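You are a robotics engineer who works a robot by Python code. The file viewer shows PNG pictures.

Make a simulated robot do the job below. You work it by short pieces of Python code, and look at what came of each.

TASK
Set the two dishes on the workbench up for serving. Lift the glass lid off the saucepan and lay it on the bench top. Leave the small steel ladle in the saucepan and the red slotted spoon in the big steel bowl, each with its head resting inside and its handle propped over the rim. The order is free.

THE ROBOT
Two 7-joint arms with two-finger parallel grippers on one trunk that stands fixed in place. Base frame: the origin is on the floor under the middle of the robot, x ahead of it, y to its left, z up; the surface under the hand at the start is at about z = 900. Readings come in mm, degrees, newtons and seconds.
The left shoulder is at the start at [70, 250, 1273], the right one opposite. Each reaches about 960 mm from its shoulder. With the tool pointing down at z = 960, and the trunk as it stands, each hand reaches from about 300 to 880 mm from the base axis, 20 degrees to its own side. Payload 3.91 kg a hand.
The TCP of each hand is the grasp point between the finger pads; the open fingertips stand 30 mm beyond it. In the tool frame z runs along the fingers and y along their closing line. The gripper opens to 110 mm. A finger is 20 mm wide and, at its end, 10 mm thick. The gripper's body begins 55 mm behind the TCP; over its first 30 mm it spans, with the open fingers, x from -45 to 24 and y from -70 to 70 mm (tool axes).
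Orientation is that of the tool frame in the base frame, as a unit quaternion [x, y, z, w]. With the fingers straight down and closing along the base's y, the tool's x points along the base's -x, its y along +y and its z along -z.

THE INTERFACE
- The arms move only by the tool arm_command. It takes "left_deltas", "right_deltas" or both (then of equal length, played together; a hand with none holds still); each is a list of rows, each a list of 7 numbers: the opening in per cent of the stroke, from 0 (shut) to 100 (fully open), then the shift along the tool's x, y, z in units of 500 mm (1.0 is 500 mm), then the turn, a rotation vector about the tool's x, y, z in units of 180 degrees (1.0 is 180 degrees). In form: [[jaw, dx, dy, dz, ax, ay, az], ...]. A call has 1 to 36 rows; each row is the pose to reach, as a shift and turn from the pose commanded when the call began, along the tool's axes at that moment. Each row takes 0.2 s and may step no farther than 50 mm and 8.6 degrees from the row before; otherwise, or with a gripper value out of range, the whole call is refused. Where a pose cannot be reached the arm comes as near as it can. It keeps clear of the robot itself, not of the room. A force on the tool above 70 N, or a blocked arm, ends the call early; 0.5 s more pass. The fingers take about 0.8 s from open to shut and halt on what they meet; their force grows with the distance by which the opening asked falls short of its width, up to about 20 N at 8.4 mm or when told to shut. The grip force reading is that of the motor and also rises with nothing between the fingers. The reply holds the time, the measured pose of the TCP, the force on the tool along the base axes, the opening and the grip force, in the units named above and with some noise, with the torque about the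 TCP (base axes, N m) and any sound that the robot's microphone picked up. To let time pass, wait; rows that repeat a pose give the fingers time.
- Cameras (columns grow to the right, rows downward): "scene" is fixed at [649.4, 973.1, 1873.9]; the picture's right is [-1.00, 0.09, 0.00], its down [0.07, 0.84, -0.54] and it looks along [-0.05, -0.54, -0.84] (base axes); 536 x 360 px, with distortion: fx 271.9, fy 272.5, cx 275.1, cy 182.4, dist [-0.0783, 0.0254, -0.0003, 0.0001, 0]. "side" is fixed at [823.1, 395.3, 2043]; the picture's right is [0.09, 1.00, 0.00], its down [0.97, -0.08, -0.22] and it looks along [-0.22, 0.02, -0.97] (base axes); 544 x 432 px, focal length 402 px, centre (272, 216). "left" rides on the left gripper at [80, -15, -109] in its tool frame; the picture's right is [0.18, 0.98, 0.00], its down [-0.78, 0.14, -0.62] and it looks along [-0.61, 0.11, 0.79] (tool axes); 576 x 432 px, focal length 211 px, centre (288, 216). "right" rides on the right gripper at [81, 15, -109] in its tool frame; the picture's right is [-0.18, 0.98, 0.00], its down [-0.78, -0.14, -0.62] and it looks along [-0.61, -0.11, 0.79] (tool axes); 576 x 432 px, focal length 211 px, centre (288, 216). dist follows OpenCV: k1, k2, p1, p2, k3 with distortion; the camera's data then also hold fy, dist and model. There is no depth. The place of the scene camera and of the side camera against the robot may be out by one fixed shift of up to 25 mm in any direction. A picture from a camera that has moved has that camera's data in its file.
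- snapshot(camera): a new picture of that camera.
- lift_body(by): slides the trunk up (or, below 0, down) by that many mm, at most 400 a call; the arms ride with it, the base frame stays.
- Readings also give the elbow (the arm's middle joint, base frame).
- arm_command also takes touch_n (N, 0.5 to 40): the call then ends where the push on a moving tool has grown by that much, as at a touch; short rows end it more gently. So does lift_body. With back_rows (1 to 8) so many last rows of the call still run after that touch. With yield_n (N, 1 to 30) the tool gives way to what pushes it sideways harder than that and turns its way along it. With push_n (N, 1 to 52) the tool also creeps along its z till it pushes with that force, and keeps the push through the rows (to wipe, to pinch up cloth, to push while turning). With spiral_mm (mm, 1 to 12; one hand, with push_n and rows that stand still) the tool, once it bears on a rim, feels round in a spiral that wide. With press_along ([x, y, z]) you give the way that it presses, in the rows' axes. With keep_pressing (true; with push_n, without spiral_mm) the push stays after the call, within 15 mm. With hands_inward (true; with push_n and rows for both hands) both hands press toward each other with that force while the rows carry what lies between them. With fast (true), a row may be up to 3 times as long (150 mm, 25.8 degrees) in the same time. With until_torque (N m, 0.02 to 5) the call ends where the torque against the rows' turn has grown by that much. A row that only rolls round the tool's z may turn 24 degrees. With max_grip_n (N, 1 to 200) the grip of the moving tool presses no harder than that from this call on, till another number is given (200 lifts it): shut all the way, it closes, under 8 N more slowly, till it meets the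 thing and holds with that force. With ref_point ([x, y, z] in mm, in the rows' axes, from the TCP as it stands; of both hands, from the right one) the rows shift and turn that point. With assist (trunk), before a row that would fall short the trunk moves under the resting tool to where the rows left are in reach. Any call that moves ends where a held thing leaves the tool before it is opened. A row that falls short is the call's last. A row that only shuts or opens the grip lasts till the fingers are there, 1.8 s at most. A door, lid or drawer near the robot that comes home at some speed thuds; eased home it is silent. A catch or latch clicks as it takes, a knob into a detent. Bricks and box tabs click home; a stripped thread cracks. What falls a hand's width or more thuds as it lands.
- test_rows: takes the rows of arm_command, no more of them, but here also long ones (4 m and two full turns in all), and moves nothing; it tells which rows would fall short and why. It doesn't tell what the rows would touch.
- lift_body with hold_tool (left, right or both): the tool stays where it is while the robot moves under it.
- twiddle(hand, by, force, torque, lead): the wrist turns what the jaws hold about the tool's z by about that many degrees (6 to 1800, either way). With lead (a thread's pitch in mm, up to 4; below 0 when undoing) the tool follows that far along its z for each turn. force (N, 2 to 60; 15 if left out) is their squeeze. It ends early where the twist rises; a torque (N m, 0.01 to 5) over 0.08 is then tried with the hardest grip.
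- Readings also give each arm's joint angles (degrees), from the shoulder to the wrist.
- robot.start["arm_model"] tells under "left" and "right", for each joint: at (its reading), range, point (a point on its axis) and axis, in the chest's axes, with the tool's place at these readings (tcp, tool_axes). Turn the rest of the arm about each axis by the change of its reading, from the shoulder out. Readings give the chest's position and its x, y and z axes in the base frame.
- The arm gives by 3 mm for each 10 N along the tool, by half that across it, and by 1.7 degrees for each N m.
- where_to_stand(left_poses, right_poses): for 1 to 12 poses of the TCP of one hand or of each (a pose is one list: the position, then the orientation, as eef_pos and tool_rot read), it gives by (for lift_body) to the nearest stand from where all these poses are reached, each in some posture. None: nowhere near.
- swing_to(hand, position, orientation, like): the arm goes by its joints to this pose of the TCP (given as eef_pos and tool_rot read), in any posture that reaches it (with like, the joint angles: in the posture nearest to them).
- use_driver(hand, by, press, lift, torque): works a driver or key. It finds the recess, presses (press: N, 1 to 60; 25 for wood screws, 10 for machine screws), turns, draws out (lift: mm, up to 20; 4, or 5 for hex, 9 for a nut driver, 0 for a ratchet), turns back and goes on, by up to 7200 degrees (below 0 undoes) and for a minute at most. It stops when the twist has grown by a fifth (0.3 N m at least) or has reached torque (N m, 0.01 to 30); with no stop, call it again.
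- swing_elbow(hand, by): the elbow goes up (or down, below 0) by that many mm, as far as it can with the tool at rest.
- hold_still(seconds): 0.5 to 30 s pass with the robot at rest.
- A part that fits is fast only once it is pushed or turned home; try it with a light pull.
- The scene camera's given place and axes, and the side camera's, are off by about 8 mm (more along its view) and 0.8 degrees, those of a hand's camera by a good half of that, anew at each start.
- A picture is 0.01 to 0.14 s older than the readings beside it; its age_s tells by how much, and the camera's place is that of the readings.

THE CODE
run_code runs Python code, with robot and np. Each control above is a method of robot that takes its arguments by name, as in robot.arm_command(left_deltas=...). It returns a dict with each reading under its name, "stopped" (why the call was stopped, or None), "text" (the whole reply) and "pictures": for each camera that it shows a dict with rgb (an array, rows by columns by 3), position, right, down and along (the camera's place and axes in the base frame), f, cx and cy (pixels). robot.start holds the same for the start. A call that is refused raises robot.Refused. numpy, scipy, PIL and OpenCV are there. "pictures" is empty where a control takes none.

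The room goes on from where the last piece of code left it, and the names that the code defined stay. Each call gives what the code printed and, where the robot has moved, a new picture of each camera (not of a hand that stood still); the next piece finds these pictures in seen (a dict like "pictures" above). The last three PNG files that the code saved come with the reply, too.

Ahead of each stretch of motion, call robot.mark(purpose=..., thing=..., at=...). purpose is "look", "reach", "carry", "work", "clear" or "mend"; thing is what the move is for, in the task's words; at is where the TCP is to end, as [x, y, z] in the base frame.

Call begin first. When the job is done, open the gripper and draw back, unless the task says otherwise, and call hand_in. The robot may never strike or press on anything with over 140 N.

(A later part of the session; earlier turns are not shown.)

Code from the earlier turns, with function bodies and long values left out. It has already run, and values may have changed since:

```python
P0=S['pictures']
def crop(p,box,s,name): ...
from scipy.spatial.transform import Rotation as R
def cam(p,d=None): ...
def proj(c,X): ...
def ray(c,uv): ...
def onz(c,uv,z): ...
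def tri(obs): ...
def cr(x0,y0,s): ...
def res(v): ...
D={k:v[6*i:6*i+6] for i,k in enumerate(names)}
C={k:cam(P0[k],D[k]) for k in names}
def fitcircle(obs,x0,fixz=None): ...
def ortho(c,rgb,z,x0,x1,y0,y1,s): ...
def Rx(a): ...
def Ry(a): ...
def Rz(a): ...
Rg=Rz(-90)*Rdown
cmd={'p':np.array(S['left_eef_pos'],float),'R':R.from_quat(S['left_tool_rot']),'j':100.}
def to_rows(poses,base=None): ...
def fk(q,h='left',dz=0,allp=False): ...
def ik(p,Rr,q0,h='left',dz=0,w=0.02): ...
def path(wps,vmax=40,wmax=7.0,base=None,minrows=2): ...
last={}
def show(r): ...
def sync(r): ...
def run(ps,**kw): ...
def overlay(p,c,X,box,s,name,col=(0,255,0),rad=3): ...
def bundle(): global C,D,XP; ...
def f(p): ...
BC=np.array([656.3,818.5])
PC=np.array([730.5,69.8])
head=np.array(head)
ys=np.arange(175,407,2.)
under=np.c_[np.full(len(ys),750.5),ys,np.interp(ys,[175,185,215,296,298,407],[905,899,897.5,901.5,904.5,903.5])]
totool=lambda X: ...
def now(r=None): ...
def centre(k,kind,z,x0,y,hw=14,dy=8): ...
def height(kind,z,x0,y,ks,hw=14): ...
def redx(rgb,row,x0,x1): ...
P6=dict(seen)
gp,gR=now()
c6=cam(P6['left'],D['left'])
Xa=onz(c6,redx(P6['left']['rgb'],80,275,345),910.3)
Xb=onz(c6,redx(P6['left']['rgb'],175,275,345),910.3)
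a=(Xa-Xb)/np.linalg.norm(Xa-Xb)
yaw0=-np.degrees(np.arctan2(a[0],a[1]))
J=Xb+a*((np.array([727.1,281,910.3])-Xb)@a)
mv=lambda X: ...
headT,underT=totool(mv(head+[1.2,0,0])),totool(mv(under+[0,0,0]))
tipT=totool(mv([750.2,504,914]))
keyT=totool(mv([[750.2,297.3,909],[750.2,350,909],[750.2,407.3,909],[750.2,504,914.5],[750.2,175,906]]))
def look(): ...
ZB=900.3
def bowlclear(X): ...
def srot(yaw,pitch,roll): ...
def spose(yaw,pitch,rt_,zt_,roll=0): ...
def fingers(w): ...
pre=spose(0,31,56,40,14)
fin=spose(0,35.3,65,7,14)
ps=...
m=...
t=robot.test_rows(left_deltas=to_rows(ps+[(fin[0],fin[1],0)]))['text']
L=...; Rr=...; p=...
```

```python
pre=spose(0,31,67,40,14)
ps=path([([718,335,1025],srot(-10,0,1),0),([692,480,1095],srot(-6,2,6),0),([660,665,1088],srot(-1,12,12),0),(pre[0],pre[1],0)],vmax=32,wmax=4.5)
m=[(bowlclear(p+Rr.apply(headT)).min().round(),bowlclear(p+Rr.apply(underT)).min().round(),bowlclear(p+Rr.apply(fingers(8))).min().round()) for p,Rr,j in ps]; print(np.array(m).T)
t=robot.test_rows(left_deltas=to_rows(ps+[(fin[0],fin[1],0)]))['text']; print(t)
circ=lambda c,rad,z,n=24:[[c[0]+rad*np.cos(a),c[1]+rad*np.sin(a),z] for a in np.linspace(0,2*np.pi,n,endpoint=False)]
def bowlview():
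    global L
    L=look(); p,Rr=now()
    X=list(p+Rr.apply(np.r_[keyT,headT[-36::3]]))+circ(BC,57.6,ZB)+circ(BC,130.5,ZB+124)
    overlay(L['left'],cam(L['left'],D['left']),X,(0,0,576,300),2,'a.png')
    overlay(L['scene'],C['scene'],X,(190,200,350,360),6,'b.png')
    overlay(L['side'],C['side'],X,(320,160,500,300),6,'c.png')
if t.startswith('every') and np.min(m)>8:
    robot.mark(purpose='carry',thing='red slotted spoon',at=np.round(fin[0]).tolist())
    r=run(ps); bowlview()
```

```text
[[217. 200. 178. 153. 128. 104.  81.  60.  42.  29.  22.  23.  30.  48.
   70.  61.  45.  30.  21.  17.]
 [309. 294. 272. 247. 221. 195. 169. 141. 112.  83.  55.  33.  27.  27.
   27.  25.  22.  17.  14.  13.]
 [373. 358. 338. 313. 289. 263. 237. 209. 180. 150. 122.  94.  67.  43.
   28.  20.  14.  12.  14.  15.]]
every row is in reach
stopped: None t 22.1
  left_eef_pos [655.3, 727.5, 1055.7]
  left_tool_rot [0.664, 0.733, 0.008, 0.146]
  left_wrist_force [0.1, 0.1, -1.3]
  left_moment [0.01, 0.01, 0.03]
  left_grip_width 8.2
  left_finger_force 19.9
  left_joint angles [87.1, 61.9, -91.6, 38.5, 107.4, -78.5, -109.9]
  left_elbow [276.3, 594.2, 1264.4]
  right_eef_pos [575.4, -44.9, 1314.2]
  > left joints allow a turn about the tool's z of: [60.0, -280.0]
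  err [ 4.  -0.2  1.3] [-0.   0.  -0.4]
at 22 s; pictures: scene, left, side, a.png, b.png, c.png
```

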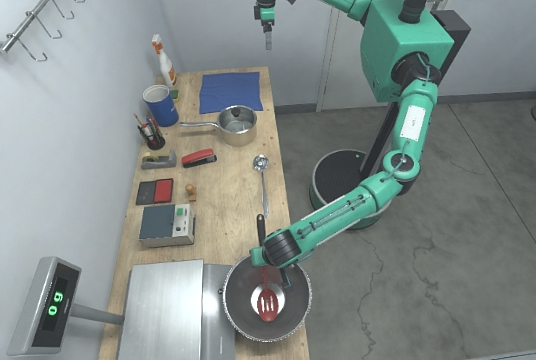

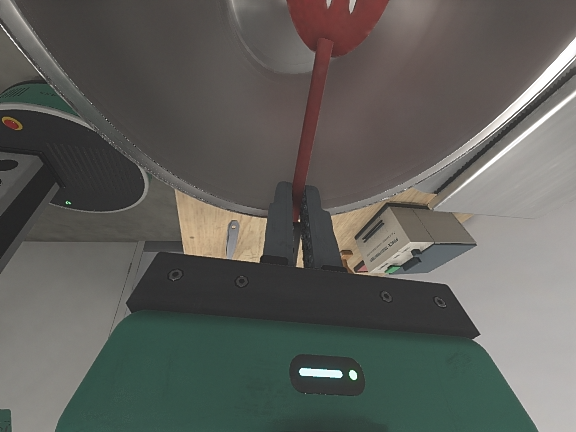

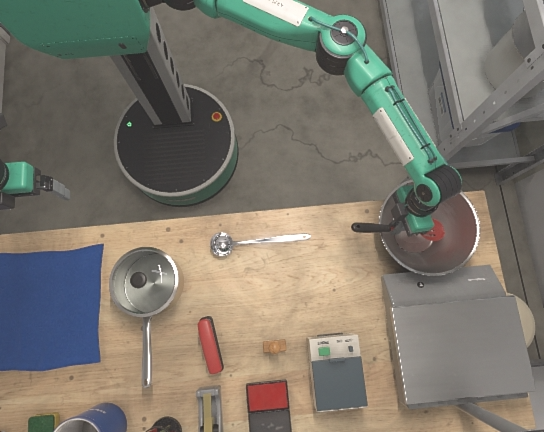

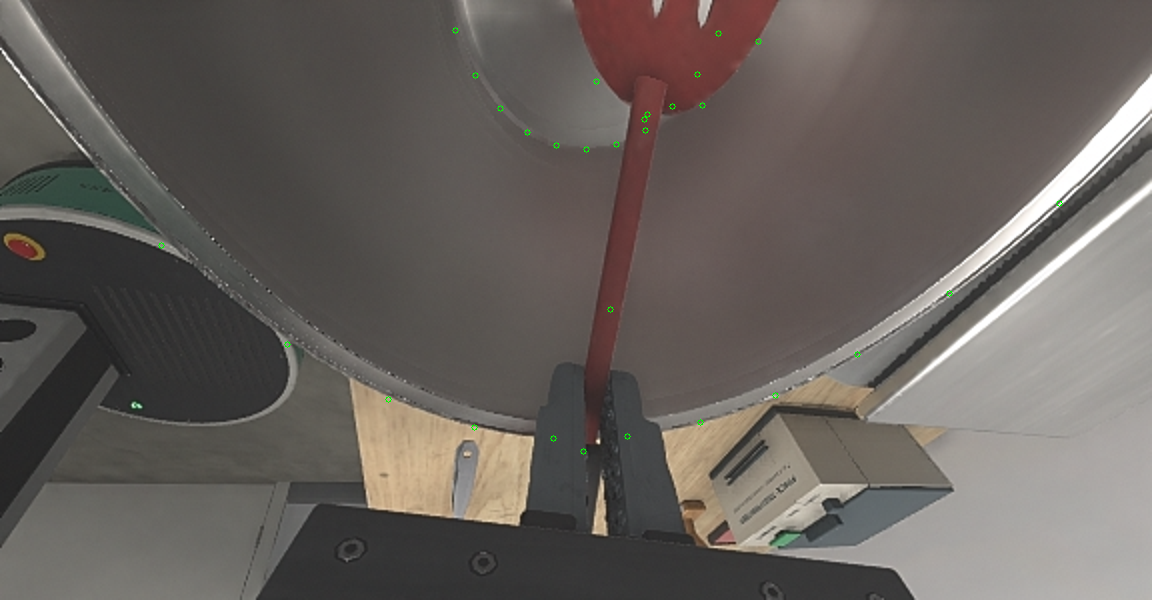

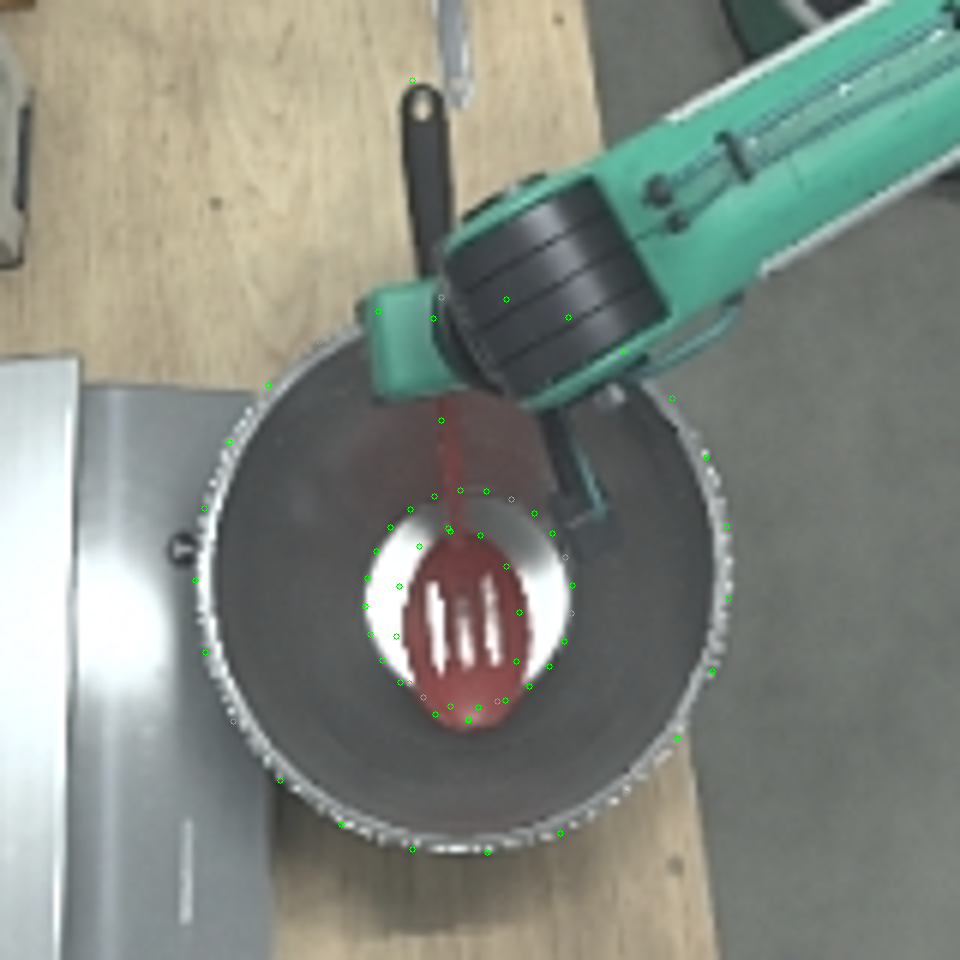

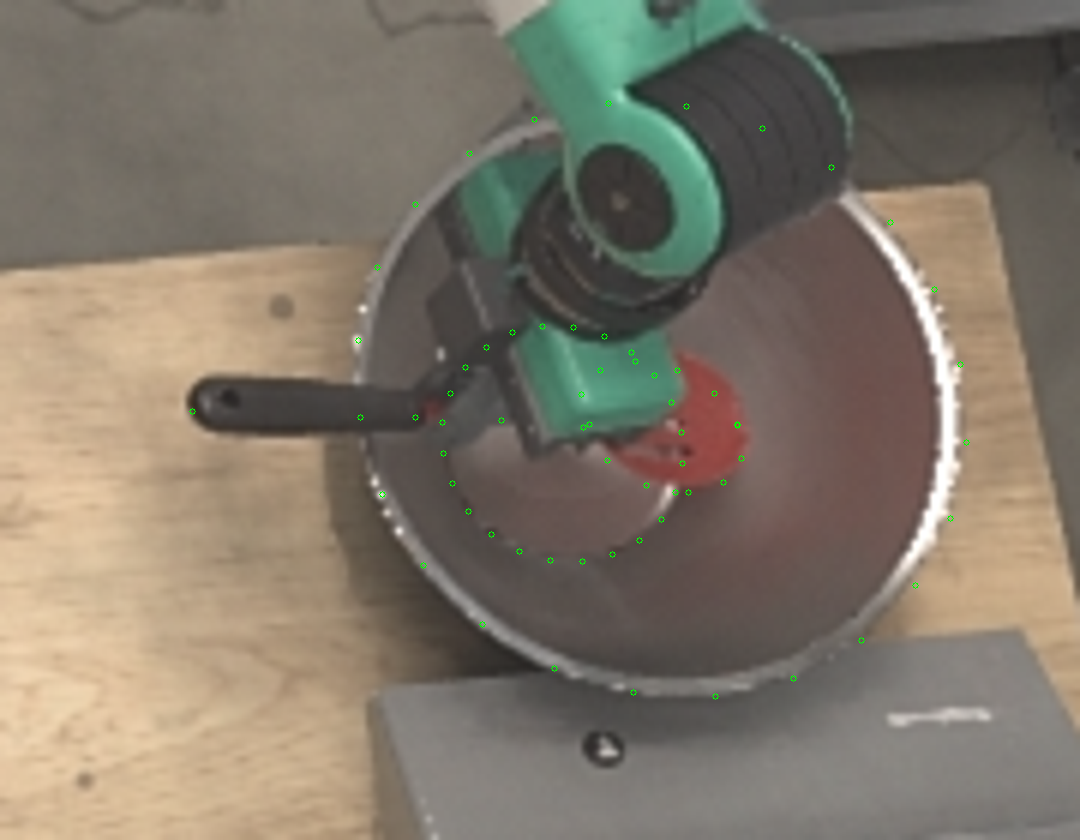

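```python
ps=[(*spose(0,pi,rt_,zt_,14),0) for pi,rt_,zt_ in [(31.9,66,33),(32.9,64.5,25.5),(33.9,63,18.5),(34.6,62,13.5),(35.1,61.5,10),(35.4,61.5,7.5),(35.5,61.5,6)]]
r=run(ps,touch_n=2); bowlview()
```

```text
stopped: stopped in row 6 (left hand): the force on the tool changed by as much as was asked; the commanded pose now lies on the row's line, as far along as the tool got t 23.8
  left_eef_pos [654.3, 731.1, 1037.0]
  left_tool_rot [0.66, 0.733, -0.016, 0.164]
  left_wrist_force [0.1, -0.3, -1.2]
  left_moment [-0.01, 0.01, 0.0]
  left_grip_width 8.2
  left_finger_force 19.9
  left_joint angles [84.2, 59.4, -89.5, 31.8, 111.0, -80.3, -114.1]
  left_elbow [289.6, 582.4, 1251.0]
  right_eef_pos [576.1, -45.8, 1313.8]
  > left joints allow a turn about the tool's z of: [50.0, -290.0]
  > stopped in row 6 (left hand): the force on the tool changed by as much as was asked; the commanded pose now lies on the row's line, as far along as the tool got
  err [0. 0. 0.] [0. 0. 0.]
at 24 s; pictures: scene, left, side, a.png, b.png, c.png
```

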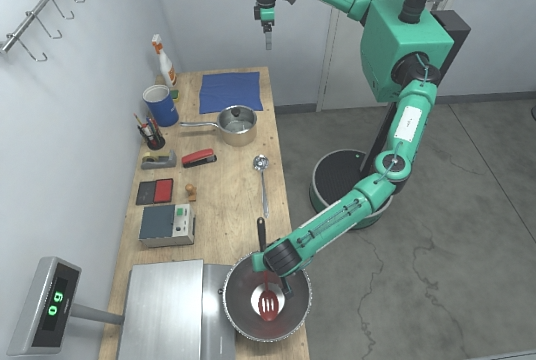

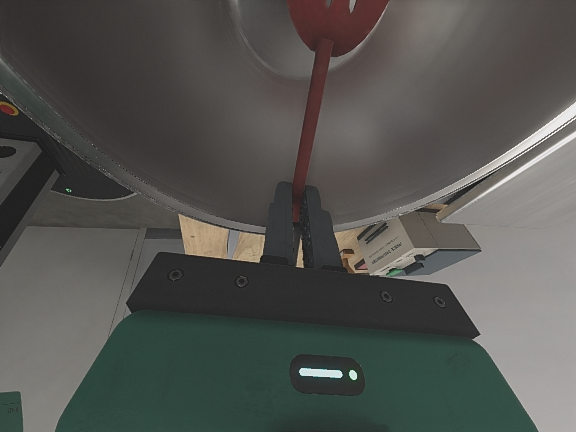

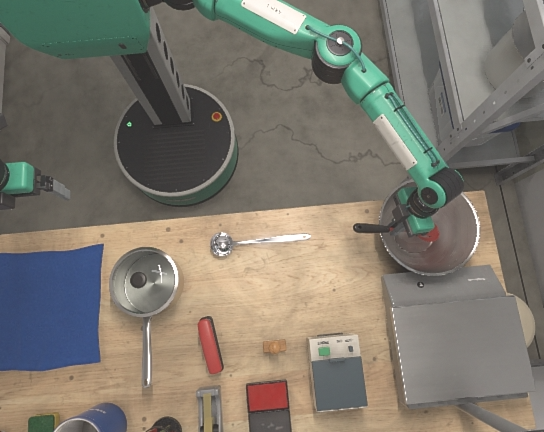

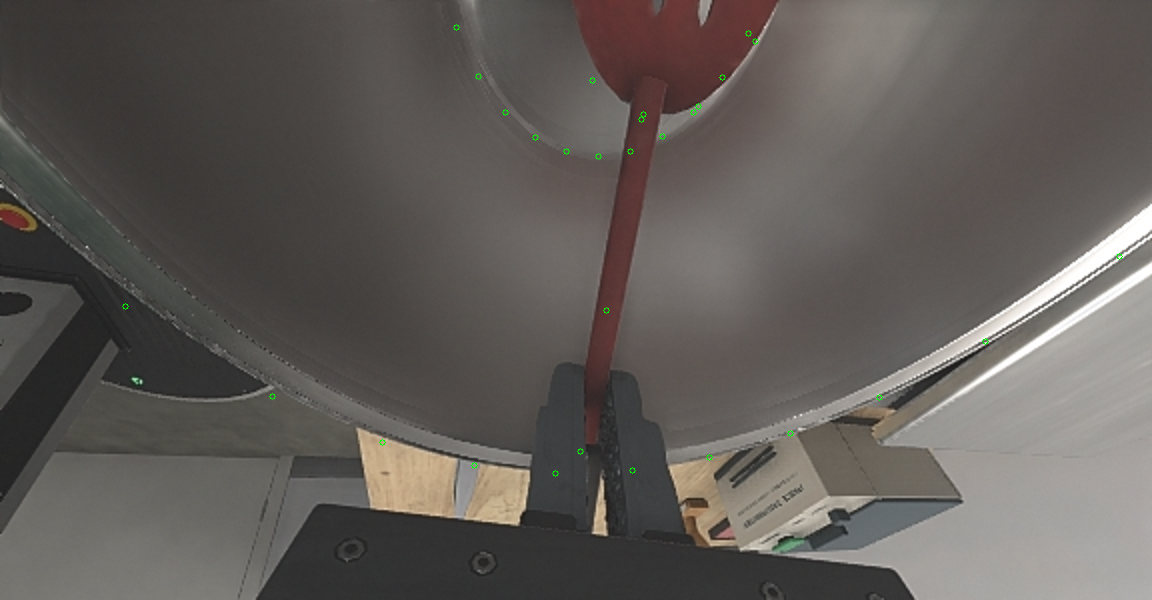

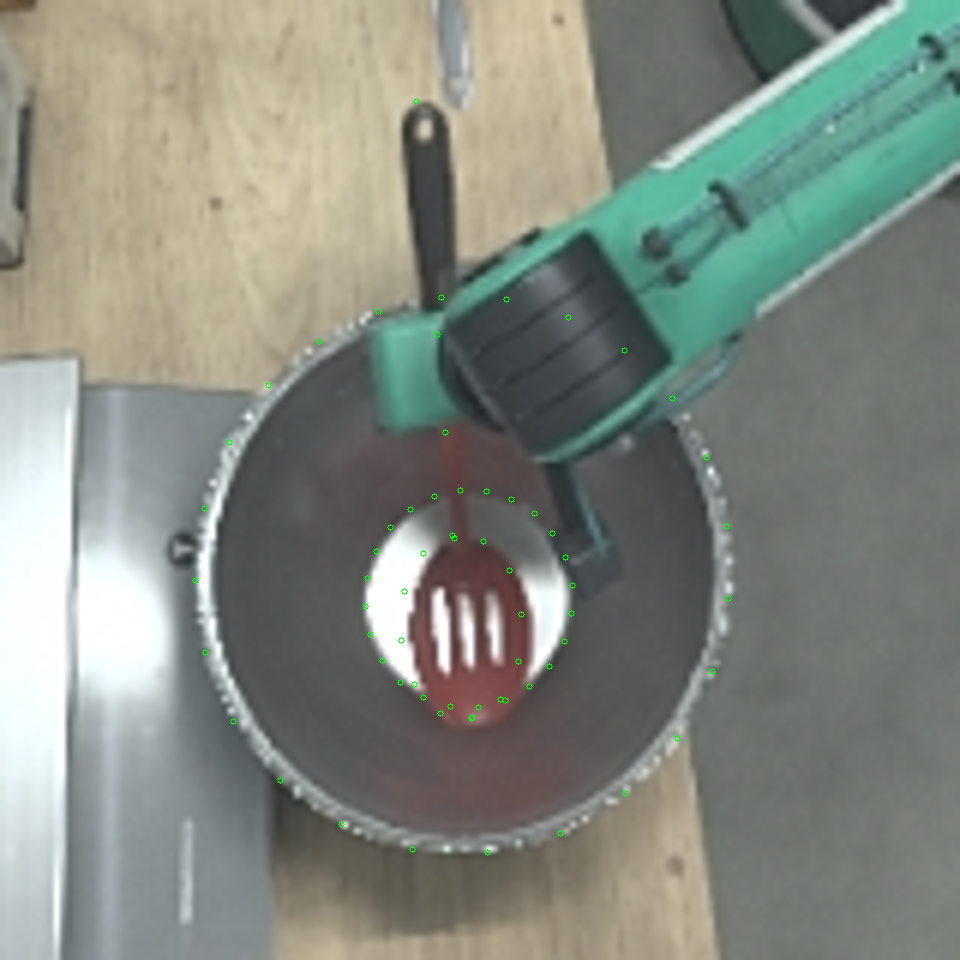

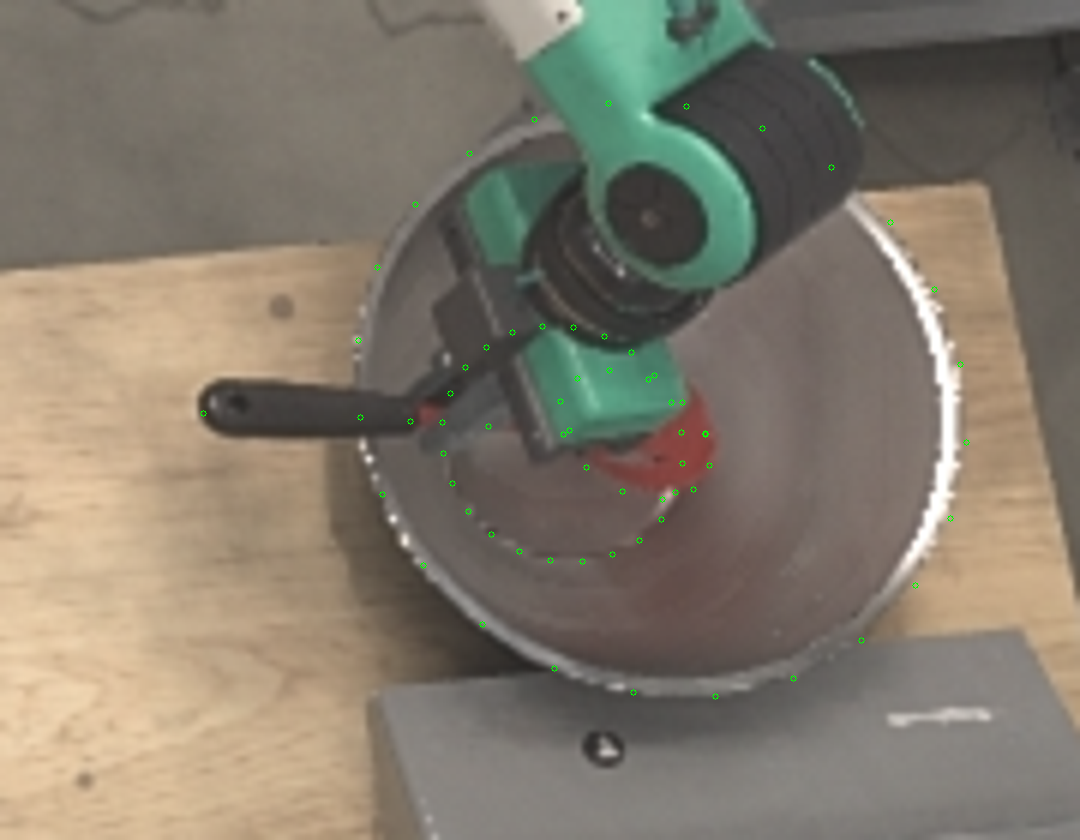

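```python
p,Rr=now(); print(p+Rr.apply(tipT),bowlclear(p+Rr.apply(headT)).min(),bowlclear(p+Rr.apply(underT)).min())
robot.mark(purpose='clear',thing='red slotted spoon',at=[640,725,1150])
r=run([(cmd['p'],cmd['R'],j) for j in (13,20,27)]); bowlview()
```

```text
[660.  881.6 913.5] 3.081233071049817 0.658168922430094
stopped: None t 24.9
  left_eef_pos [655.0, 730.7, 1037.8]
  left_tool_rot [0.659, 0.733, -0.02, 0.171]
  left_wrist_force [0.3, 1.0, 0.2]
  left_moment [-0.02, 0.02, 0.0]
  left_grip_width 29.1
  left_finger_force 0.1
  left_joint angles [84.0, 58.9, -89.0, 30.5, 111.6, -80.8, -114.9]
  left_elbow [291.2, 584.7, 1251.8]
  right_eef_pos [576.0, -45.9, 1313.9]
  > left joints allow a turn about the tool's z of: [50.0, -290.0]
  err [ 0.7 -0.4  0.8] [-0.9 -0.3  0. ]
at 25 s; pictures: scene, left, side, a.png, b.png, c.png
```

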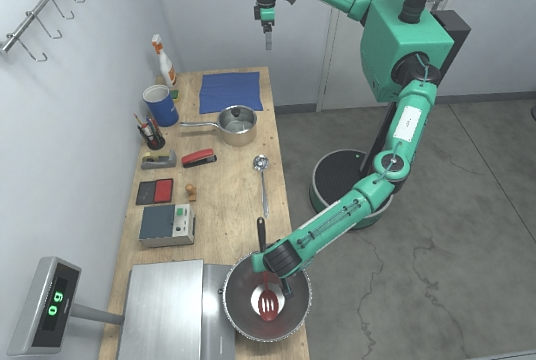

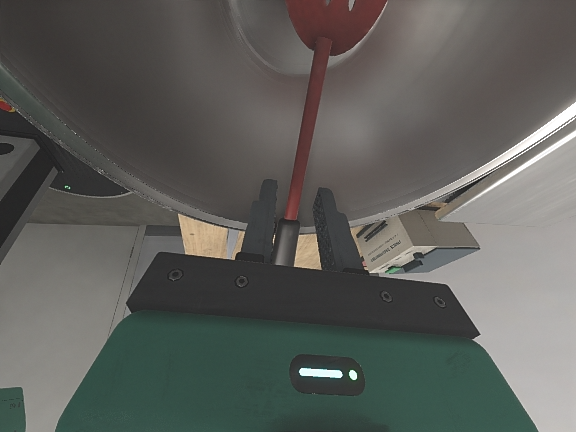

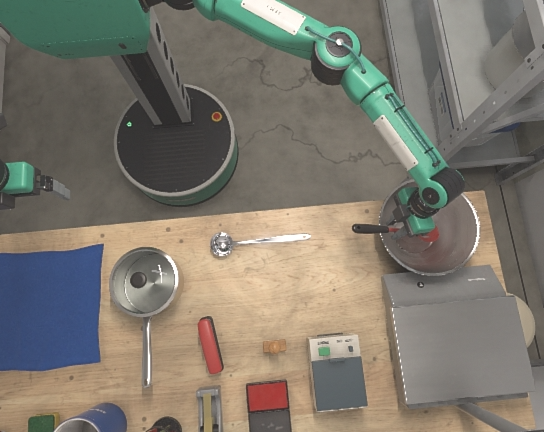

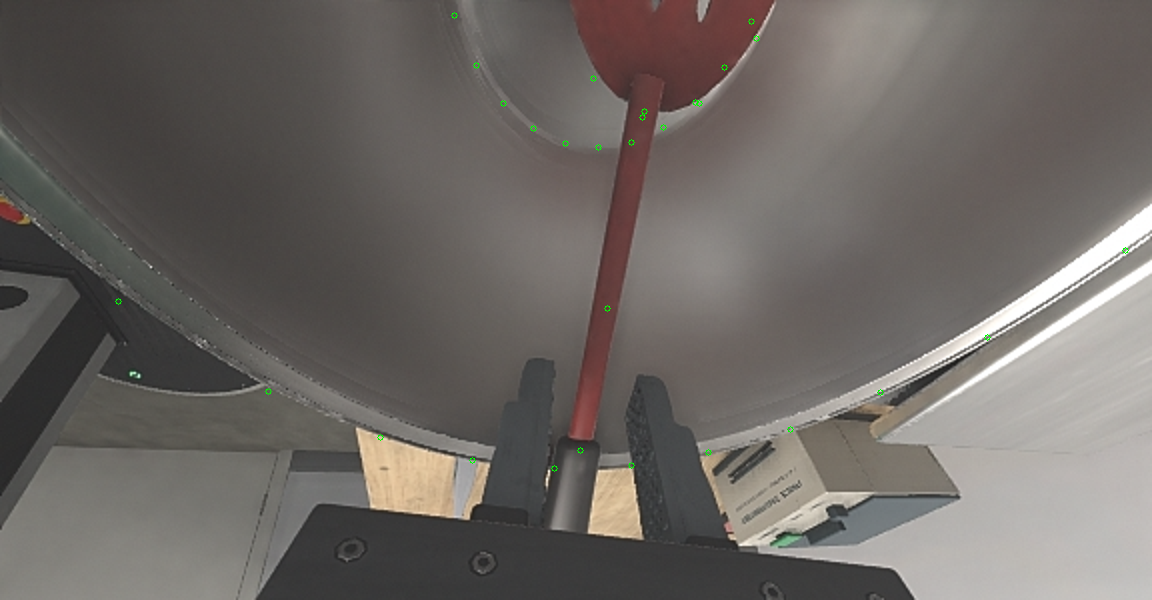

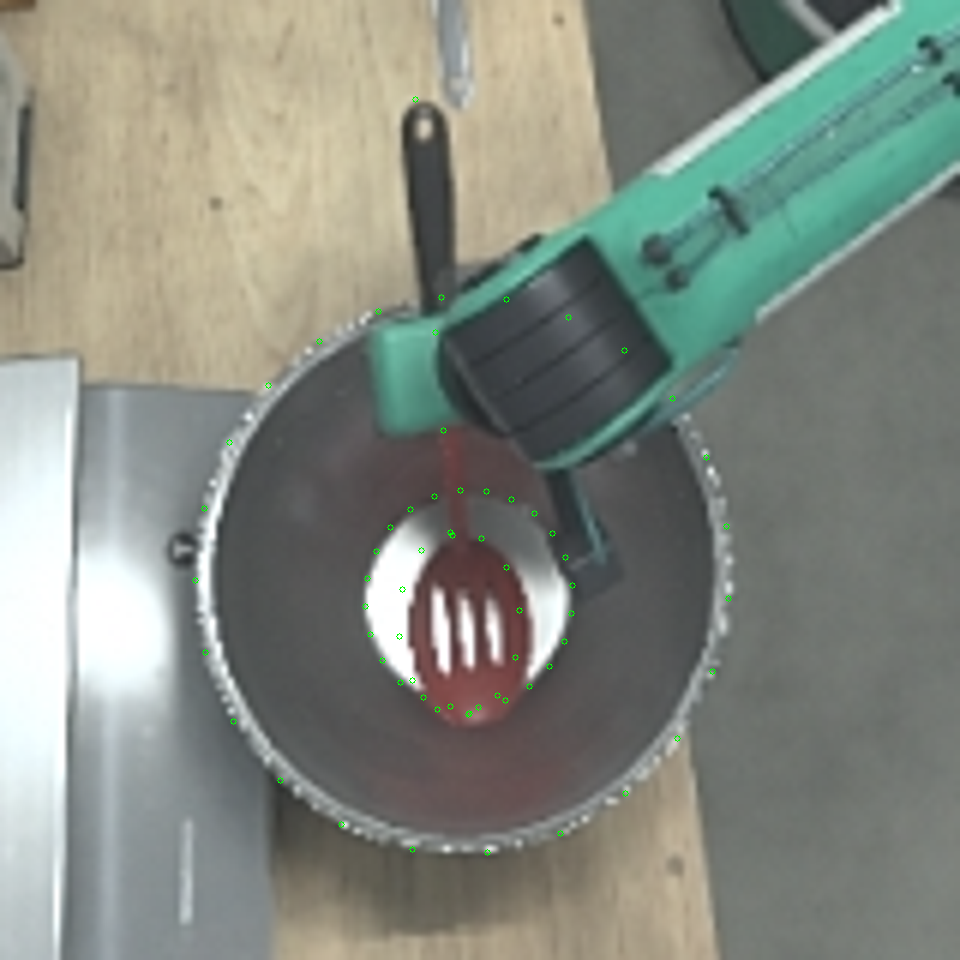

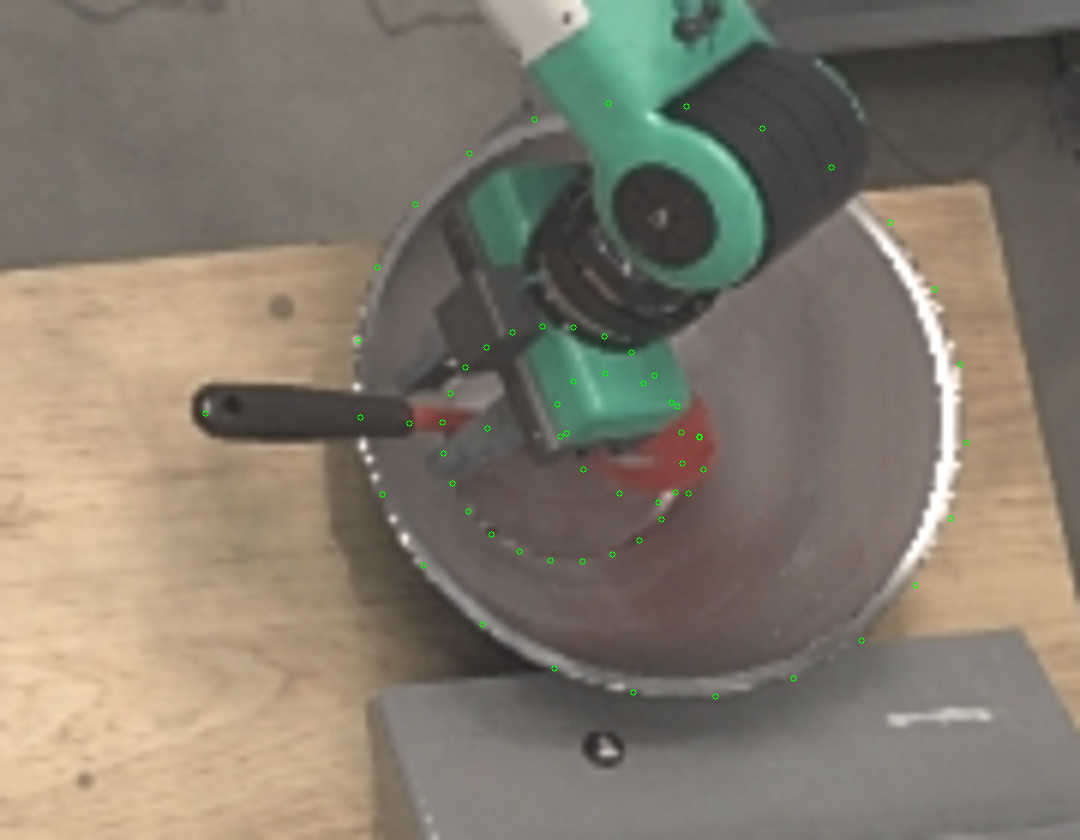

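```python
sync(last); p0=cmd['p'].copy(); R0=cmd['R']; up=-R0.apply([0,0,1])
Rmid=R0*R.from_rotvec((R0.inv()*Rg).as_rotvec()*0.4)
ps=path([(p0+35*up-[0,4,0],R0,30),([632,715,1152],Rmid,40)],vmax=34)
ps2=path([([668,540,1165],Rg,55),([724,130,1130],Rg,62),([730.5,69.8,1088],Rg,62)],vmax=44,base=dict(p=ps[-1][0],R=ps[-1][1],j=40))
t=robot.test_rows(left_deltas=to_rows(ps+ps2))['text']; print(t)
if t.startswith('every'):
    r=run(ps)
    if r['stopped'] is None:
        robot.mark(purpose='reach',thing='glass lid',at=[730,70,1048])
        r=run(ps2)
        L=look(); overlay(L['left'],cam(L['left'],D['left']),circ(PC,20,1037.5)+circ(PC,89.5,995),(170,70,430,270),4,'a.png')
        overlay(P0['left'],C['left'],[[*PC,z] for z in (1005,1010,1015,1020,1025,1030,1036)]+circ(PC,20,1033,12),(105,190,155,235),20,'b.png')
        overlay(L['scene'],C['scene'],[[*PC,z] for z in (1005,1010,1015,1020,1025,1030,1036)],(212,98,262,143),20,'c.png')
```

```text
every row is in reach
stopped: None t 26.6
  left_eef_pos [630.7, 714.1, 1152.3]
  left_tool_rot [0.68, 0.726, -0.009, 0.103]
  left_wrist_force [0.7, 0.5, 0.5]
  left_moment [0.01, -0.01, 0.0]
  left_grip_width 44.2
  left_finger_force 0.0
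  left_joint angles [98.3, 64.5, -92.3, 45.6, 99.8, -91.2, -104.6]
  left_elbow [258.3, 600.4, 1303.6]
  right_eef_pos [576.0, -45.8, 1313.8]
  > left joints allow a turn about the tool's z of: [60.0, -280.0]
  err [-1.3 -0.9  0.3] [ 0.2 -0.2  0.2]
stopped: None t 31.1
  left_eef_pos [730.2, 69.8, 1085.5]
  left_tool_rot [0.705, 0.709, 0.004, -0.002]
  left_wrist_force [0.3, 0.3, 1.5]
  left_moment [-0.02, 0.04, -0.02]
  left_grip_width 66.5
  left_finger_force 0.2
  left_joint angles [93.7, 14.4, -96.3, 63.0, 95.0, -86.9, -41.5]
  left_elbow [461.4, 330.5, 1296.1]
  right_eef_pos [577.0, -46.9, 1313.6]
  > left joints allow a turn about the tool's z of: [130.0, -210.0]
  err [-0.3  0.  -2.5] [ 0.5 -0.2  0.3]
at 31 s; pictures: scene, left, side, a.png, b.png, c.png
```

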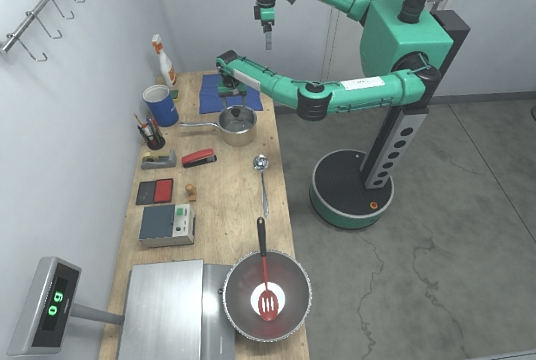

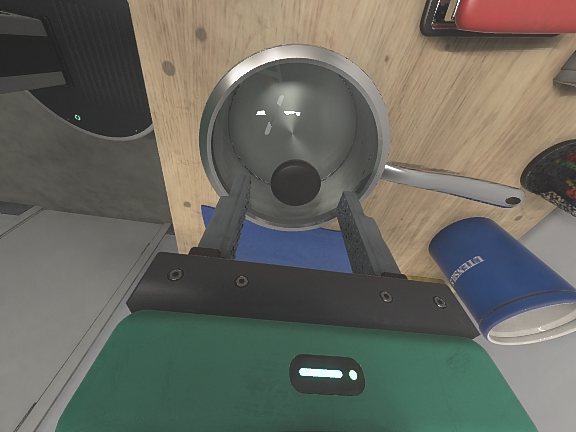

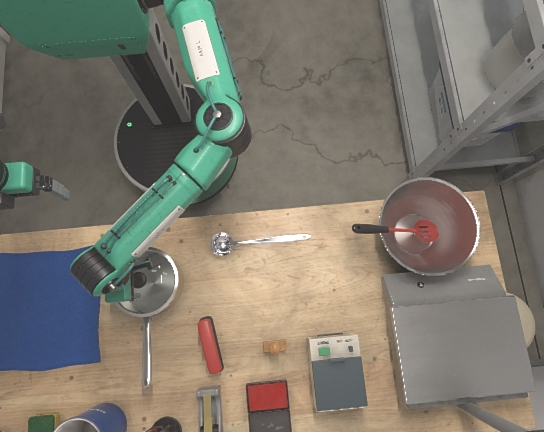

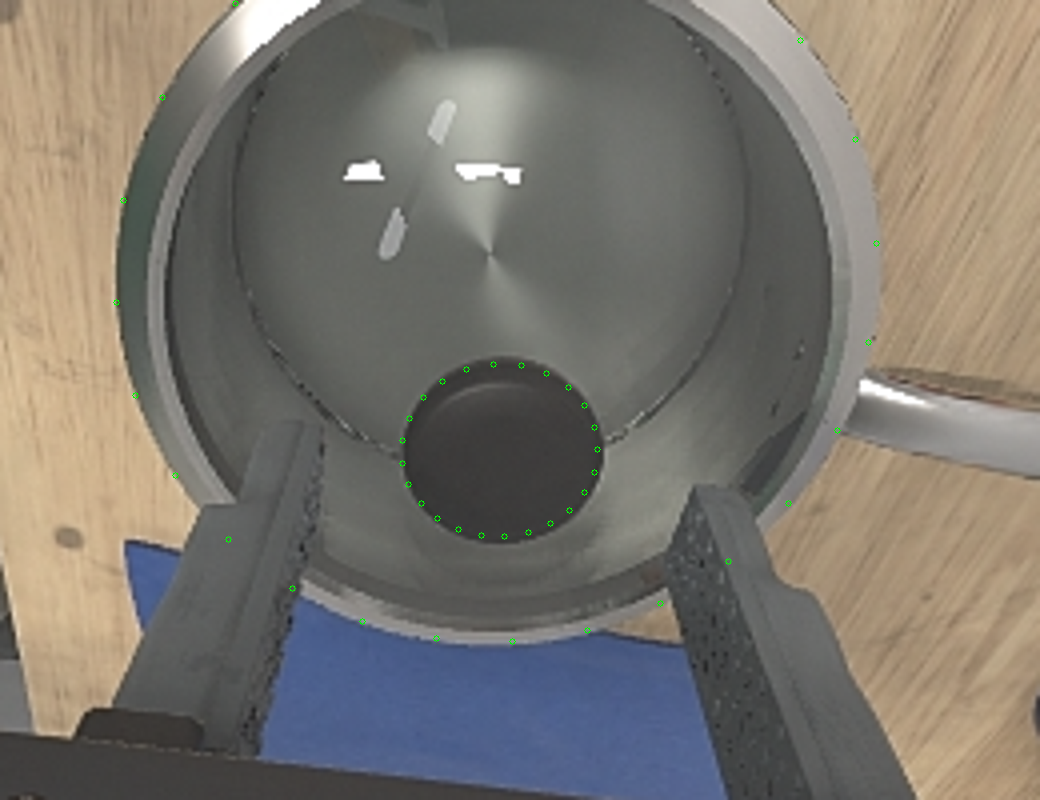

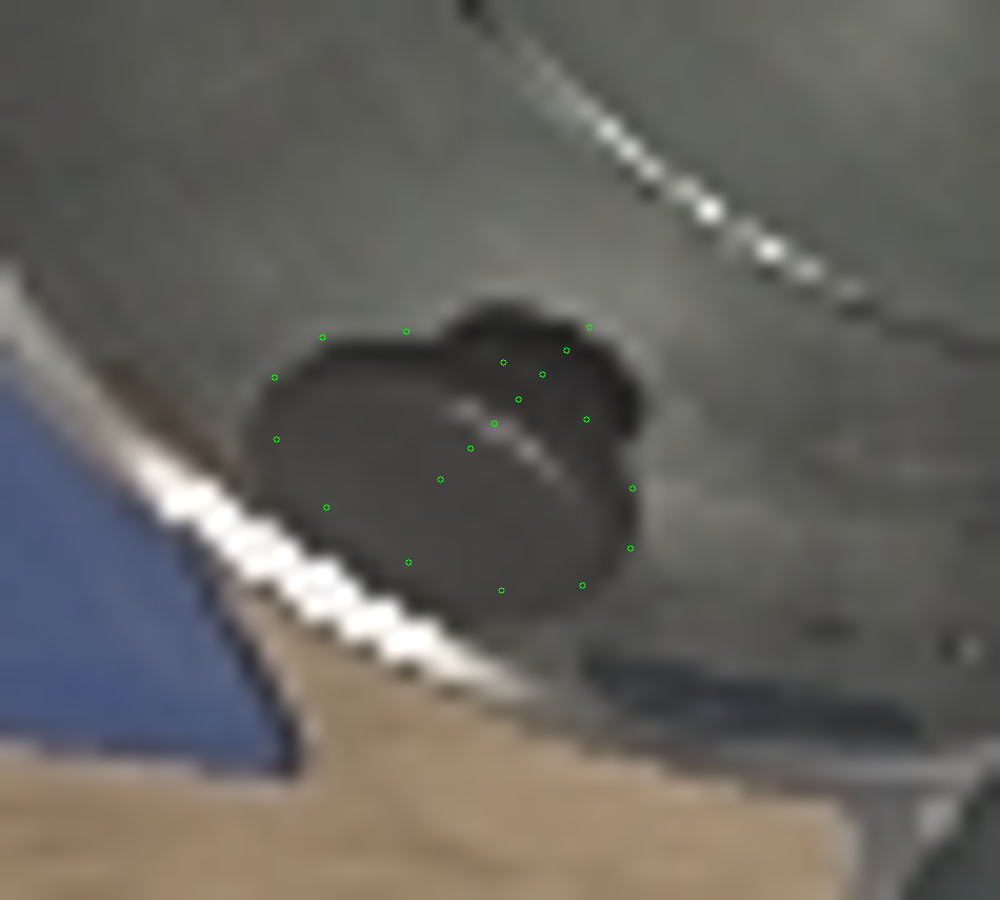

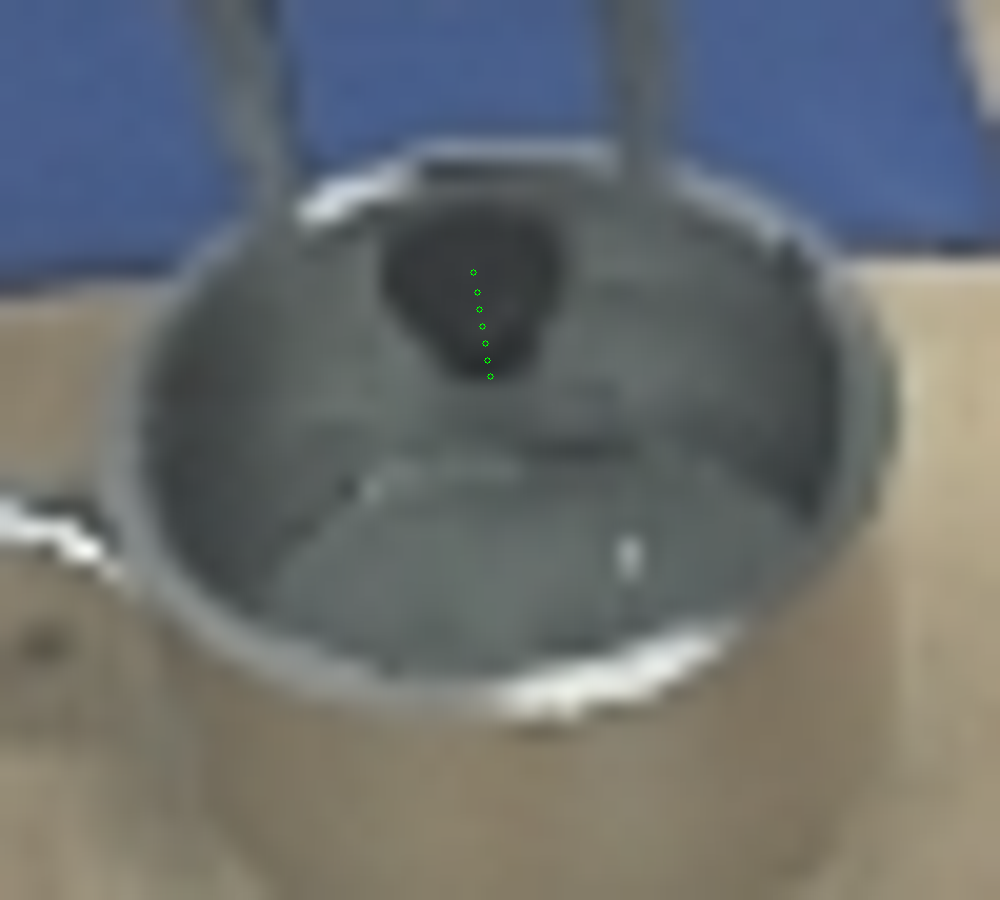

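```python
r=run(path([([731.2,69.8,1051.5],Rg,58)],vmax=14),touch_n=4)
if r['stopped'] is None: r=run([(cmd['p'],cmd['R'],0)])
```

```text
stopped: None t 33.0
  left_eef_pos [732.5, 68.9, 1048.1]
  left_tool_rot [0.706, 0.709, 0.003, -0.002]
  left_wrist_force [1.0, -0.2, -0.8]
  left_moment [0.0, 0.02, -0.01]
  left_grip_width 63.8
  left_finger_force 0.0
  left_joint angles [90.7, 14.0, -96.7, 62.0, 93.1, -84.7, -41.9]
  left_elbow [466.0, 326.0, 1278.6]
  right_eef_pos [577.1, -47.0, 1313.5]
  > left joints allow a turn about the tool's z of: [120.0, -210.0]
  err [ 1.3 -0.9 -3.4] [ 0.4 -0.1  0.2]
stopped: None t 34.0
  left_eef_pos [730.7, 69.5, 1050.3]
  left_tool_rot [0.705, 0.709, 0.003, -0.004]
  left_wrist_force [-2.2, 0.9, 2.9]
  left_moment [-0.01, -0.05, -0.02]
  left_grip_width 40.6
  left_finger_force 20.4
  left_joint angles [90.7, 14.0, -96.6, 61.9, 93.1, -84.9, -42.0]
  left_elbow [466.0, 326.0, 1278.6]
  right_eef_pos [576.7, -47.1, 1313.6]
  > left joints allow a turn about the tool's z of: [120.0, -210.0]
  err [-0.5 -0.3 -1.2] [0.6 0.1 0.3]
at 34 s; pictures: scene, left, side
```

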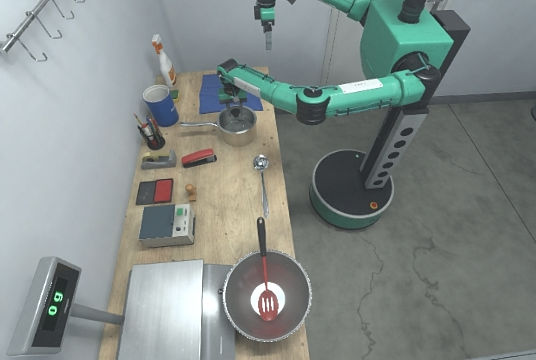

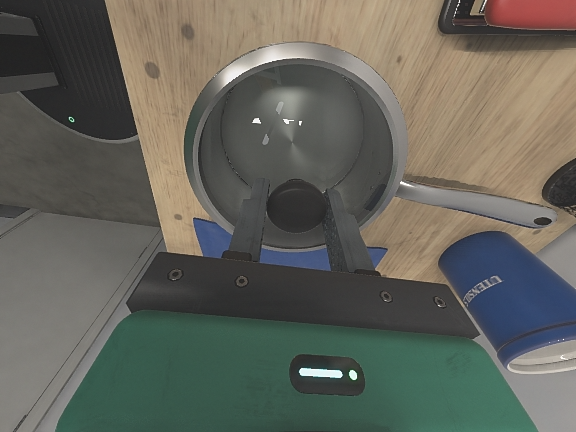

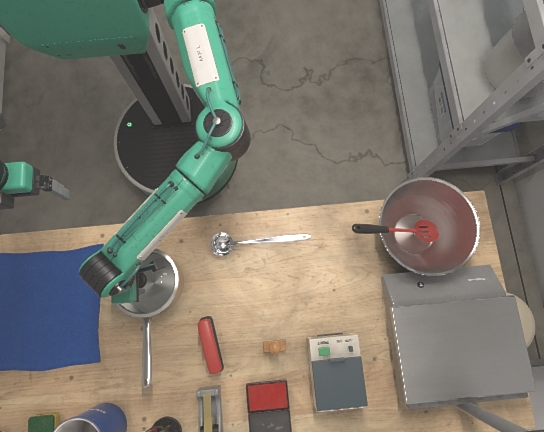

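```python
P7=dict(seen)
robot.mark(purpose='carry',thing='glass lid',at=[780,395,960])
r=run([(cmd['p']+[0,0,d],Rg,0) for d in (4,13,27,39,45)])
```

```text
stopped: None t 35.4
  left_eef_pos [733.1, 67.7, 1092.1]
  left_tool_rot [0.705, 0.709, 0.002, -0.004]
  left_wrist_force [-1.3, 0.2, -2.6]
  left_moment [-0.02, 0.0, 0.0]
  left_grip_width 40.6
  left_finger_force 20.1
  left_joint angles [94.2, 14.0, -95.9, 62.0, 95.4, -87.8, -42.1]
  left_elbow [463.5, 324.8, 1297.6]
  right_eef_pos [577.4, -47.3, 1313.4]
  > left joints allow a turn about the tool's z of: [120.0, -210.0]
  err [ 1.9 -2.1 -4.4] [0.5 0.2 0.3]
at 35 s; pictures: scene, left, side
```

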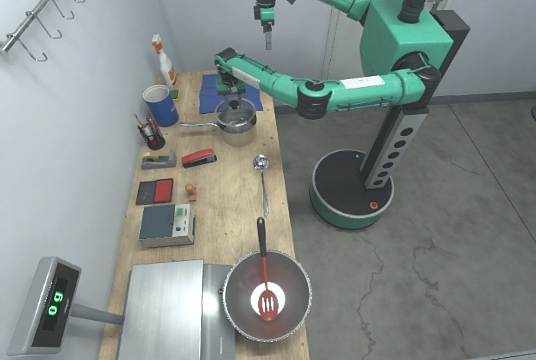

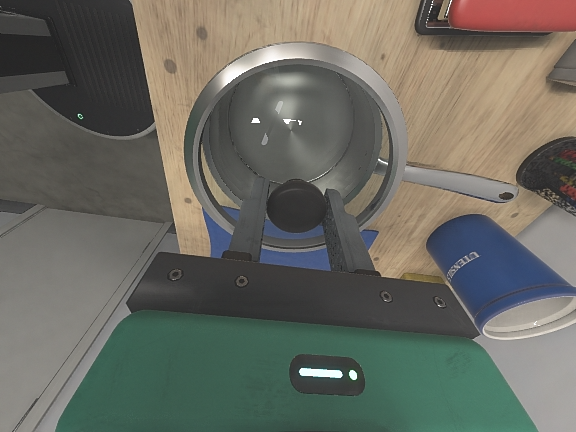

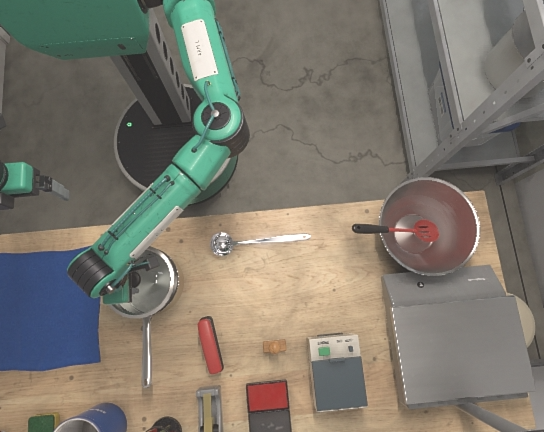

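```python
ps=path([([762,270,1092],Rg,0),([780,385,1030],Rg,0),([781,392,980],Rg,0)],vmax=30)
t=robot.test_rows(left_deltas=to_rows(ps+[([781,392,950],Rg,0)]))['text']; print(t)
if t.startswith('every'):
    r=run(ps)
    if r['stopped'] is None:
        r=run([(cmd['p']-[0,0,d],Rg,0) for d in (4,8,11,13.5,16,18,20,22,24,26,28,30)],touch_n=3)
```

```text
every row is in reach
stopped: None t 39.5
  left_eef_pos [780.6, 392.6, 978.6]
  left_tool_rot [0.705, 0.709, 0.002, -0.004]
  left_wrist_force [-0.2, -0.3, -3.3]
  left_moment [0.03, -0.03, 0.01]
  left_grip_width 40.6
  left_finger_force 20.5
  left_joint angles [83.8, 32.7, -95.7, 45.3, 92.2, -79.8, -77.0]
  left_elbow [415.5, 450.3, 1237.7]
  right_eef_pos [575.5, -45.2, 1314.6]
  > left joints allow a turn about the tool's z of: [90.0, -250.0]
  err [-0.4  0.6 -1.4] [0.5 0.2 0.3]
stopped: stopped in row 6 (left hand): the force on the tool changed by as much as was asked; the commanded pose now lies on the row's line, as far along as the tool got t 41.3
  left_eef_pos [780.0, 392.9, 963.7]
  left_tool_rot [0.705, 0.709, 0.002, -0.003]
  left_wrist_force [0.6, 0.0, -1.6]
  left_moment [-0.03, 0.12, -0.02]
  left_grip_width 40.6
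  left_finger_force 20.2
  left_joint angles [82.4, 32.3, -95.4, 44.4, 91.8, -78.6, -77.5]
  left_elbow [414.7, 445.2, 1229.0]
  right_eef_pos [575.4, -45.2, 1314.6]
  > left joints allow a turn about the tool's z of: [90.0, -250.0]
  > stopped in row 6 (left hand): the force on the tool changed by as much as was asked; the commanded pose now lies on the row's line, as far along as the tool got
  err [0. 0. 0.] [0. 0. 0.]
at 41 s; pictures: scene, left, side
```

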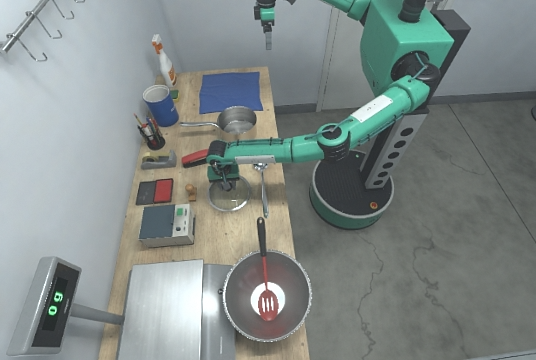

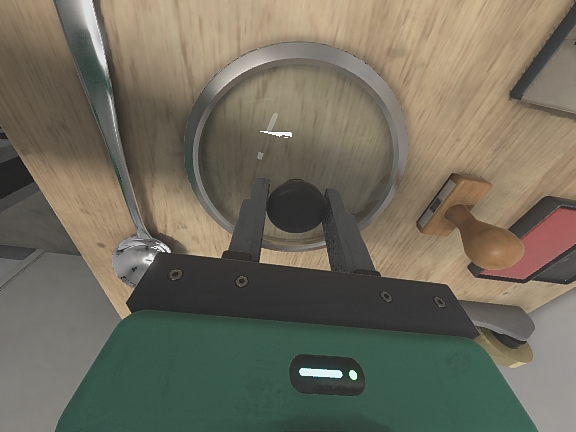

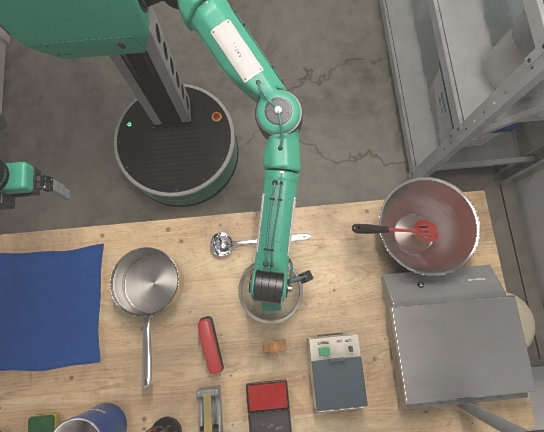

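```python
cmd['R']=Rg; cmd['p']=cmd['p']+[0.5,-0.6,0]
robot.mark(purpose='clear',thing='glass lid',at=[775,392,1010])
p0=cmd['p'].copy()
r=run([(p0-[0,0,0.8],Rg,36),(p0-[0,0,0.8],Rg,48),(p0+[0,0,2],Rg,58),(p0+[0,0,16],Rg,58),(p0+[-1,0,36],Rg,58),(p0+[-6,0,48],Rg,58)])
Rl=Rz(0.7)*Rx(-15)*Rg; Gl=np.array([639,362,910.]); tl=Gl-22.2*Rl.apply([0,0,1]); print(tl)
if r['stopped'] is None:
    robot.mark(purpose='reach',thing='small steel ladle',at=np.round(tl).tolist())
    ps=path([([655,371,1000],Rx(-12)*Rg,28),(tl+[0,0,40],Rl,26),(tl+[0,0,11],Rl,26)],vmax=32,wmax=5)
    t=robot.test_rows(left_deltas=to_rows(ps))['text']; print(t)
    if t.startswith('every'): r=run(ps)
```

```text
stopped: None t 43.0
  left_eef_pos [773.3, 391.9, 1012.6]
  left_tool_rot [0.705, 0.709, 0.002, -0.003]
  left_wrist_force [-0.5, 1.0, -0.2]
  left_moment [-0.01, -0.01, -0.04]
  left_grip_width 63.6
  left_finger_force 0.0
  left_joint angles [85.8, 35.1, -93.9, 49.8, 91.1, -82.9, -75.0]
  left_elbow [410.0, 464.3, 1252.7]
  right_eef_pos [575.5, -45.3, 1314.6]
  > left joints allow a turn about the tool's z of: [90.0, -240.0]
  err [-1.2 -0.4  0.9] [0.4 0.1 0.3]
[638.9 367.7 931.4]
every row is in reach
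stopped: None t 45.9
  left_eef_pos [637.6, 367.2, 941.5]
  left_tool_rot [0.697, 0.705, -0.09, 0.09]
  left_wrist_force [0.6, -1.0, -0.7]
  left_moment [-0.02, 0.01, 0.03]
  left_grip_width 28.2
  left_finger_force 0.0
  left_joint angles [76.9, 55.1, -92.4, 82.7, 97.6, -69.2, -65.0]
  left_elbow [309.5, 567.6, 1219.1]
  right_eef_pos [575.3, -45.1, 1314.7]
  > left joints allow a turn about the tool's z of: [100.0, -240.0]
  err [-1.3 -0.5 -0.9] [ 0.4  0.1 -0.1]
at 46 s; pictures: scene, left, side
```

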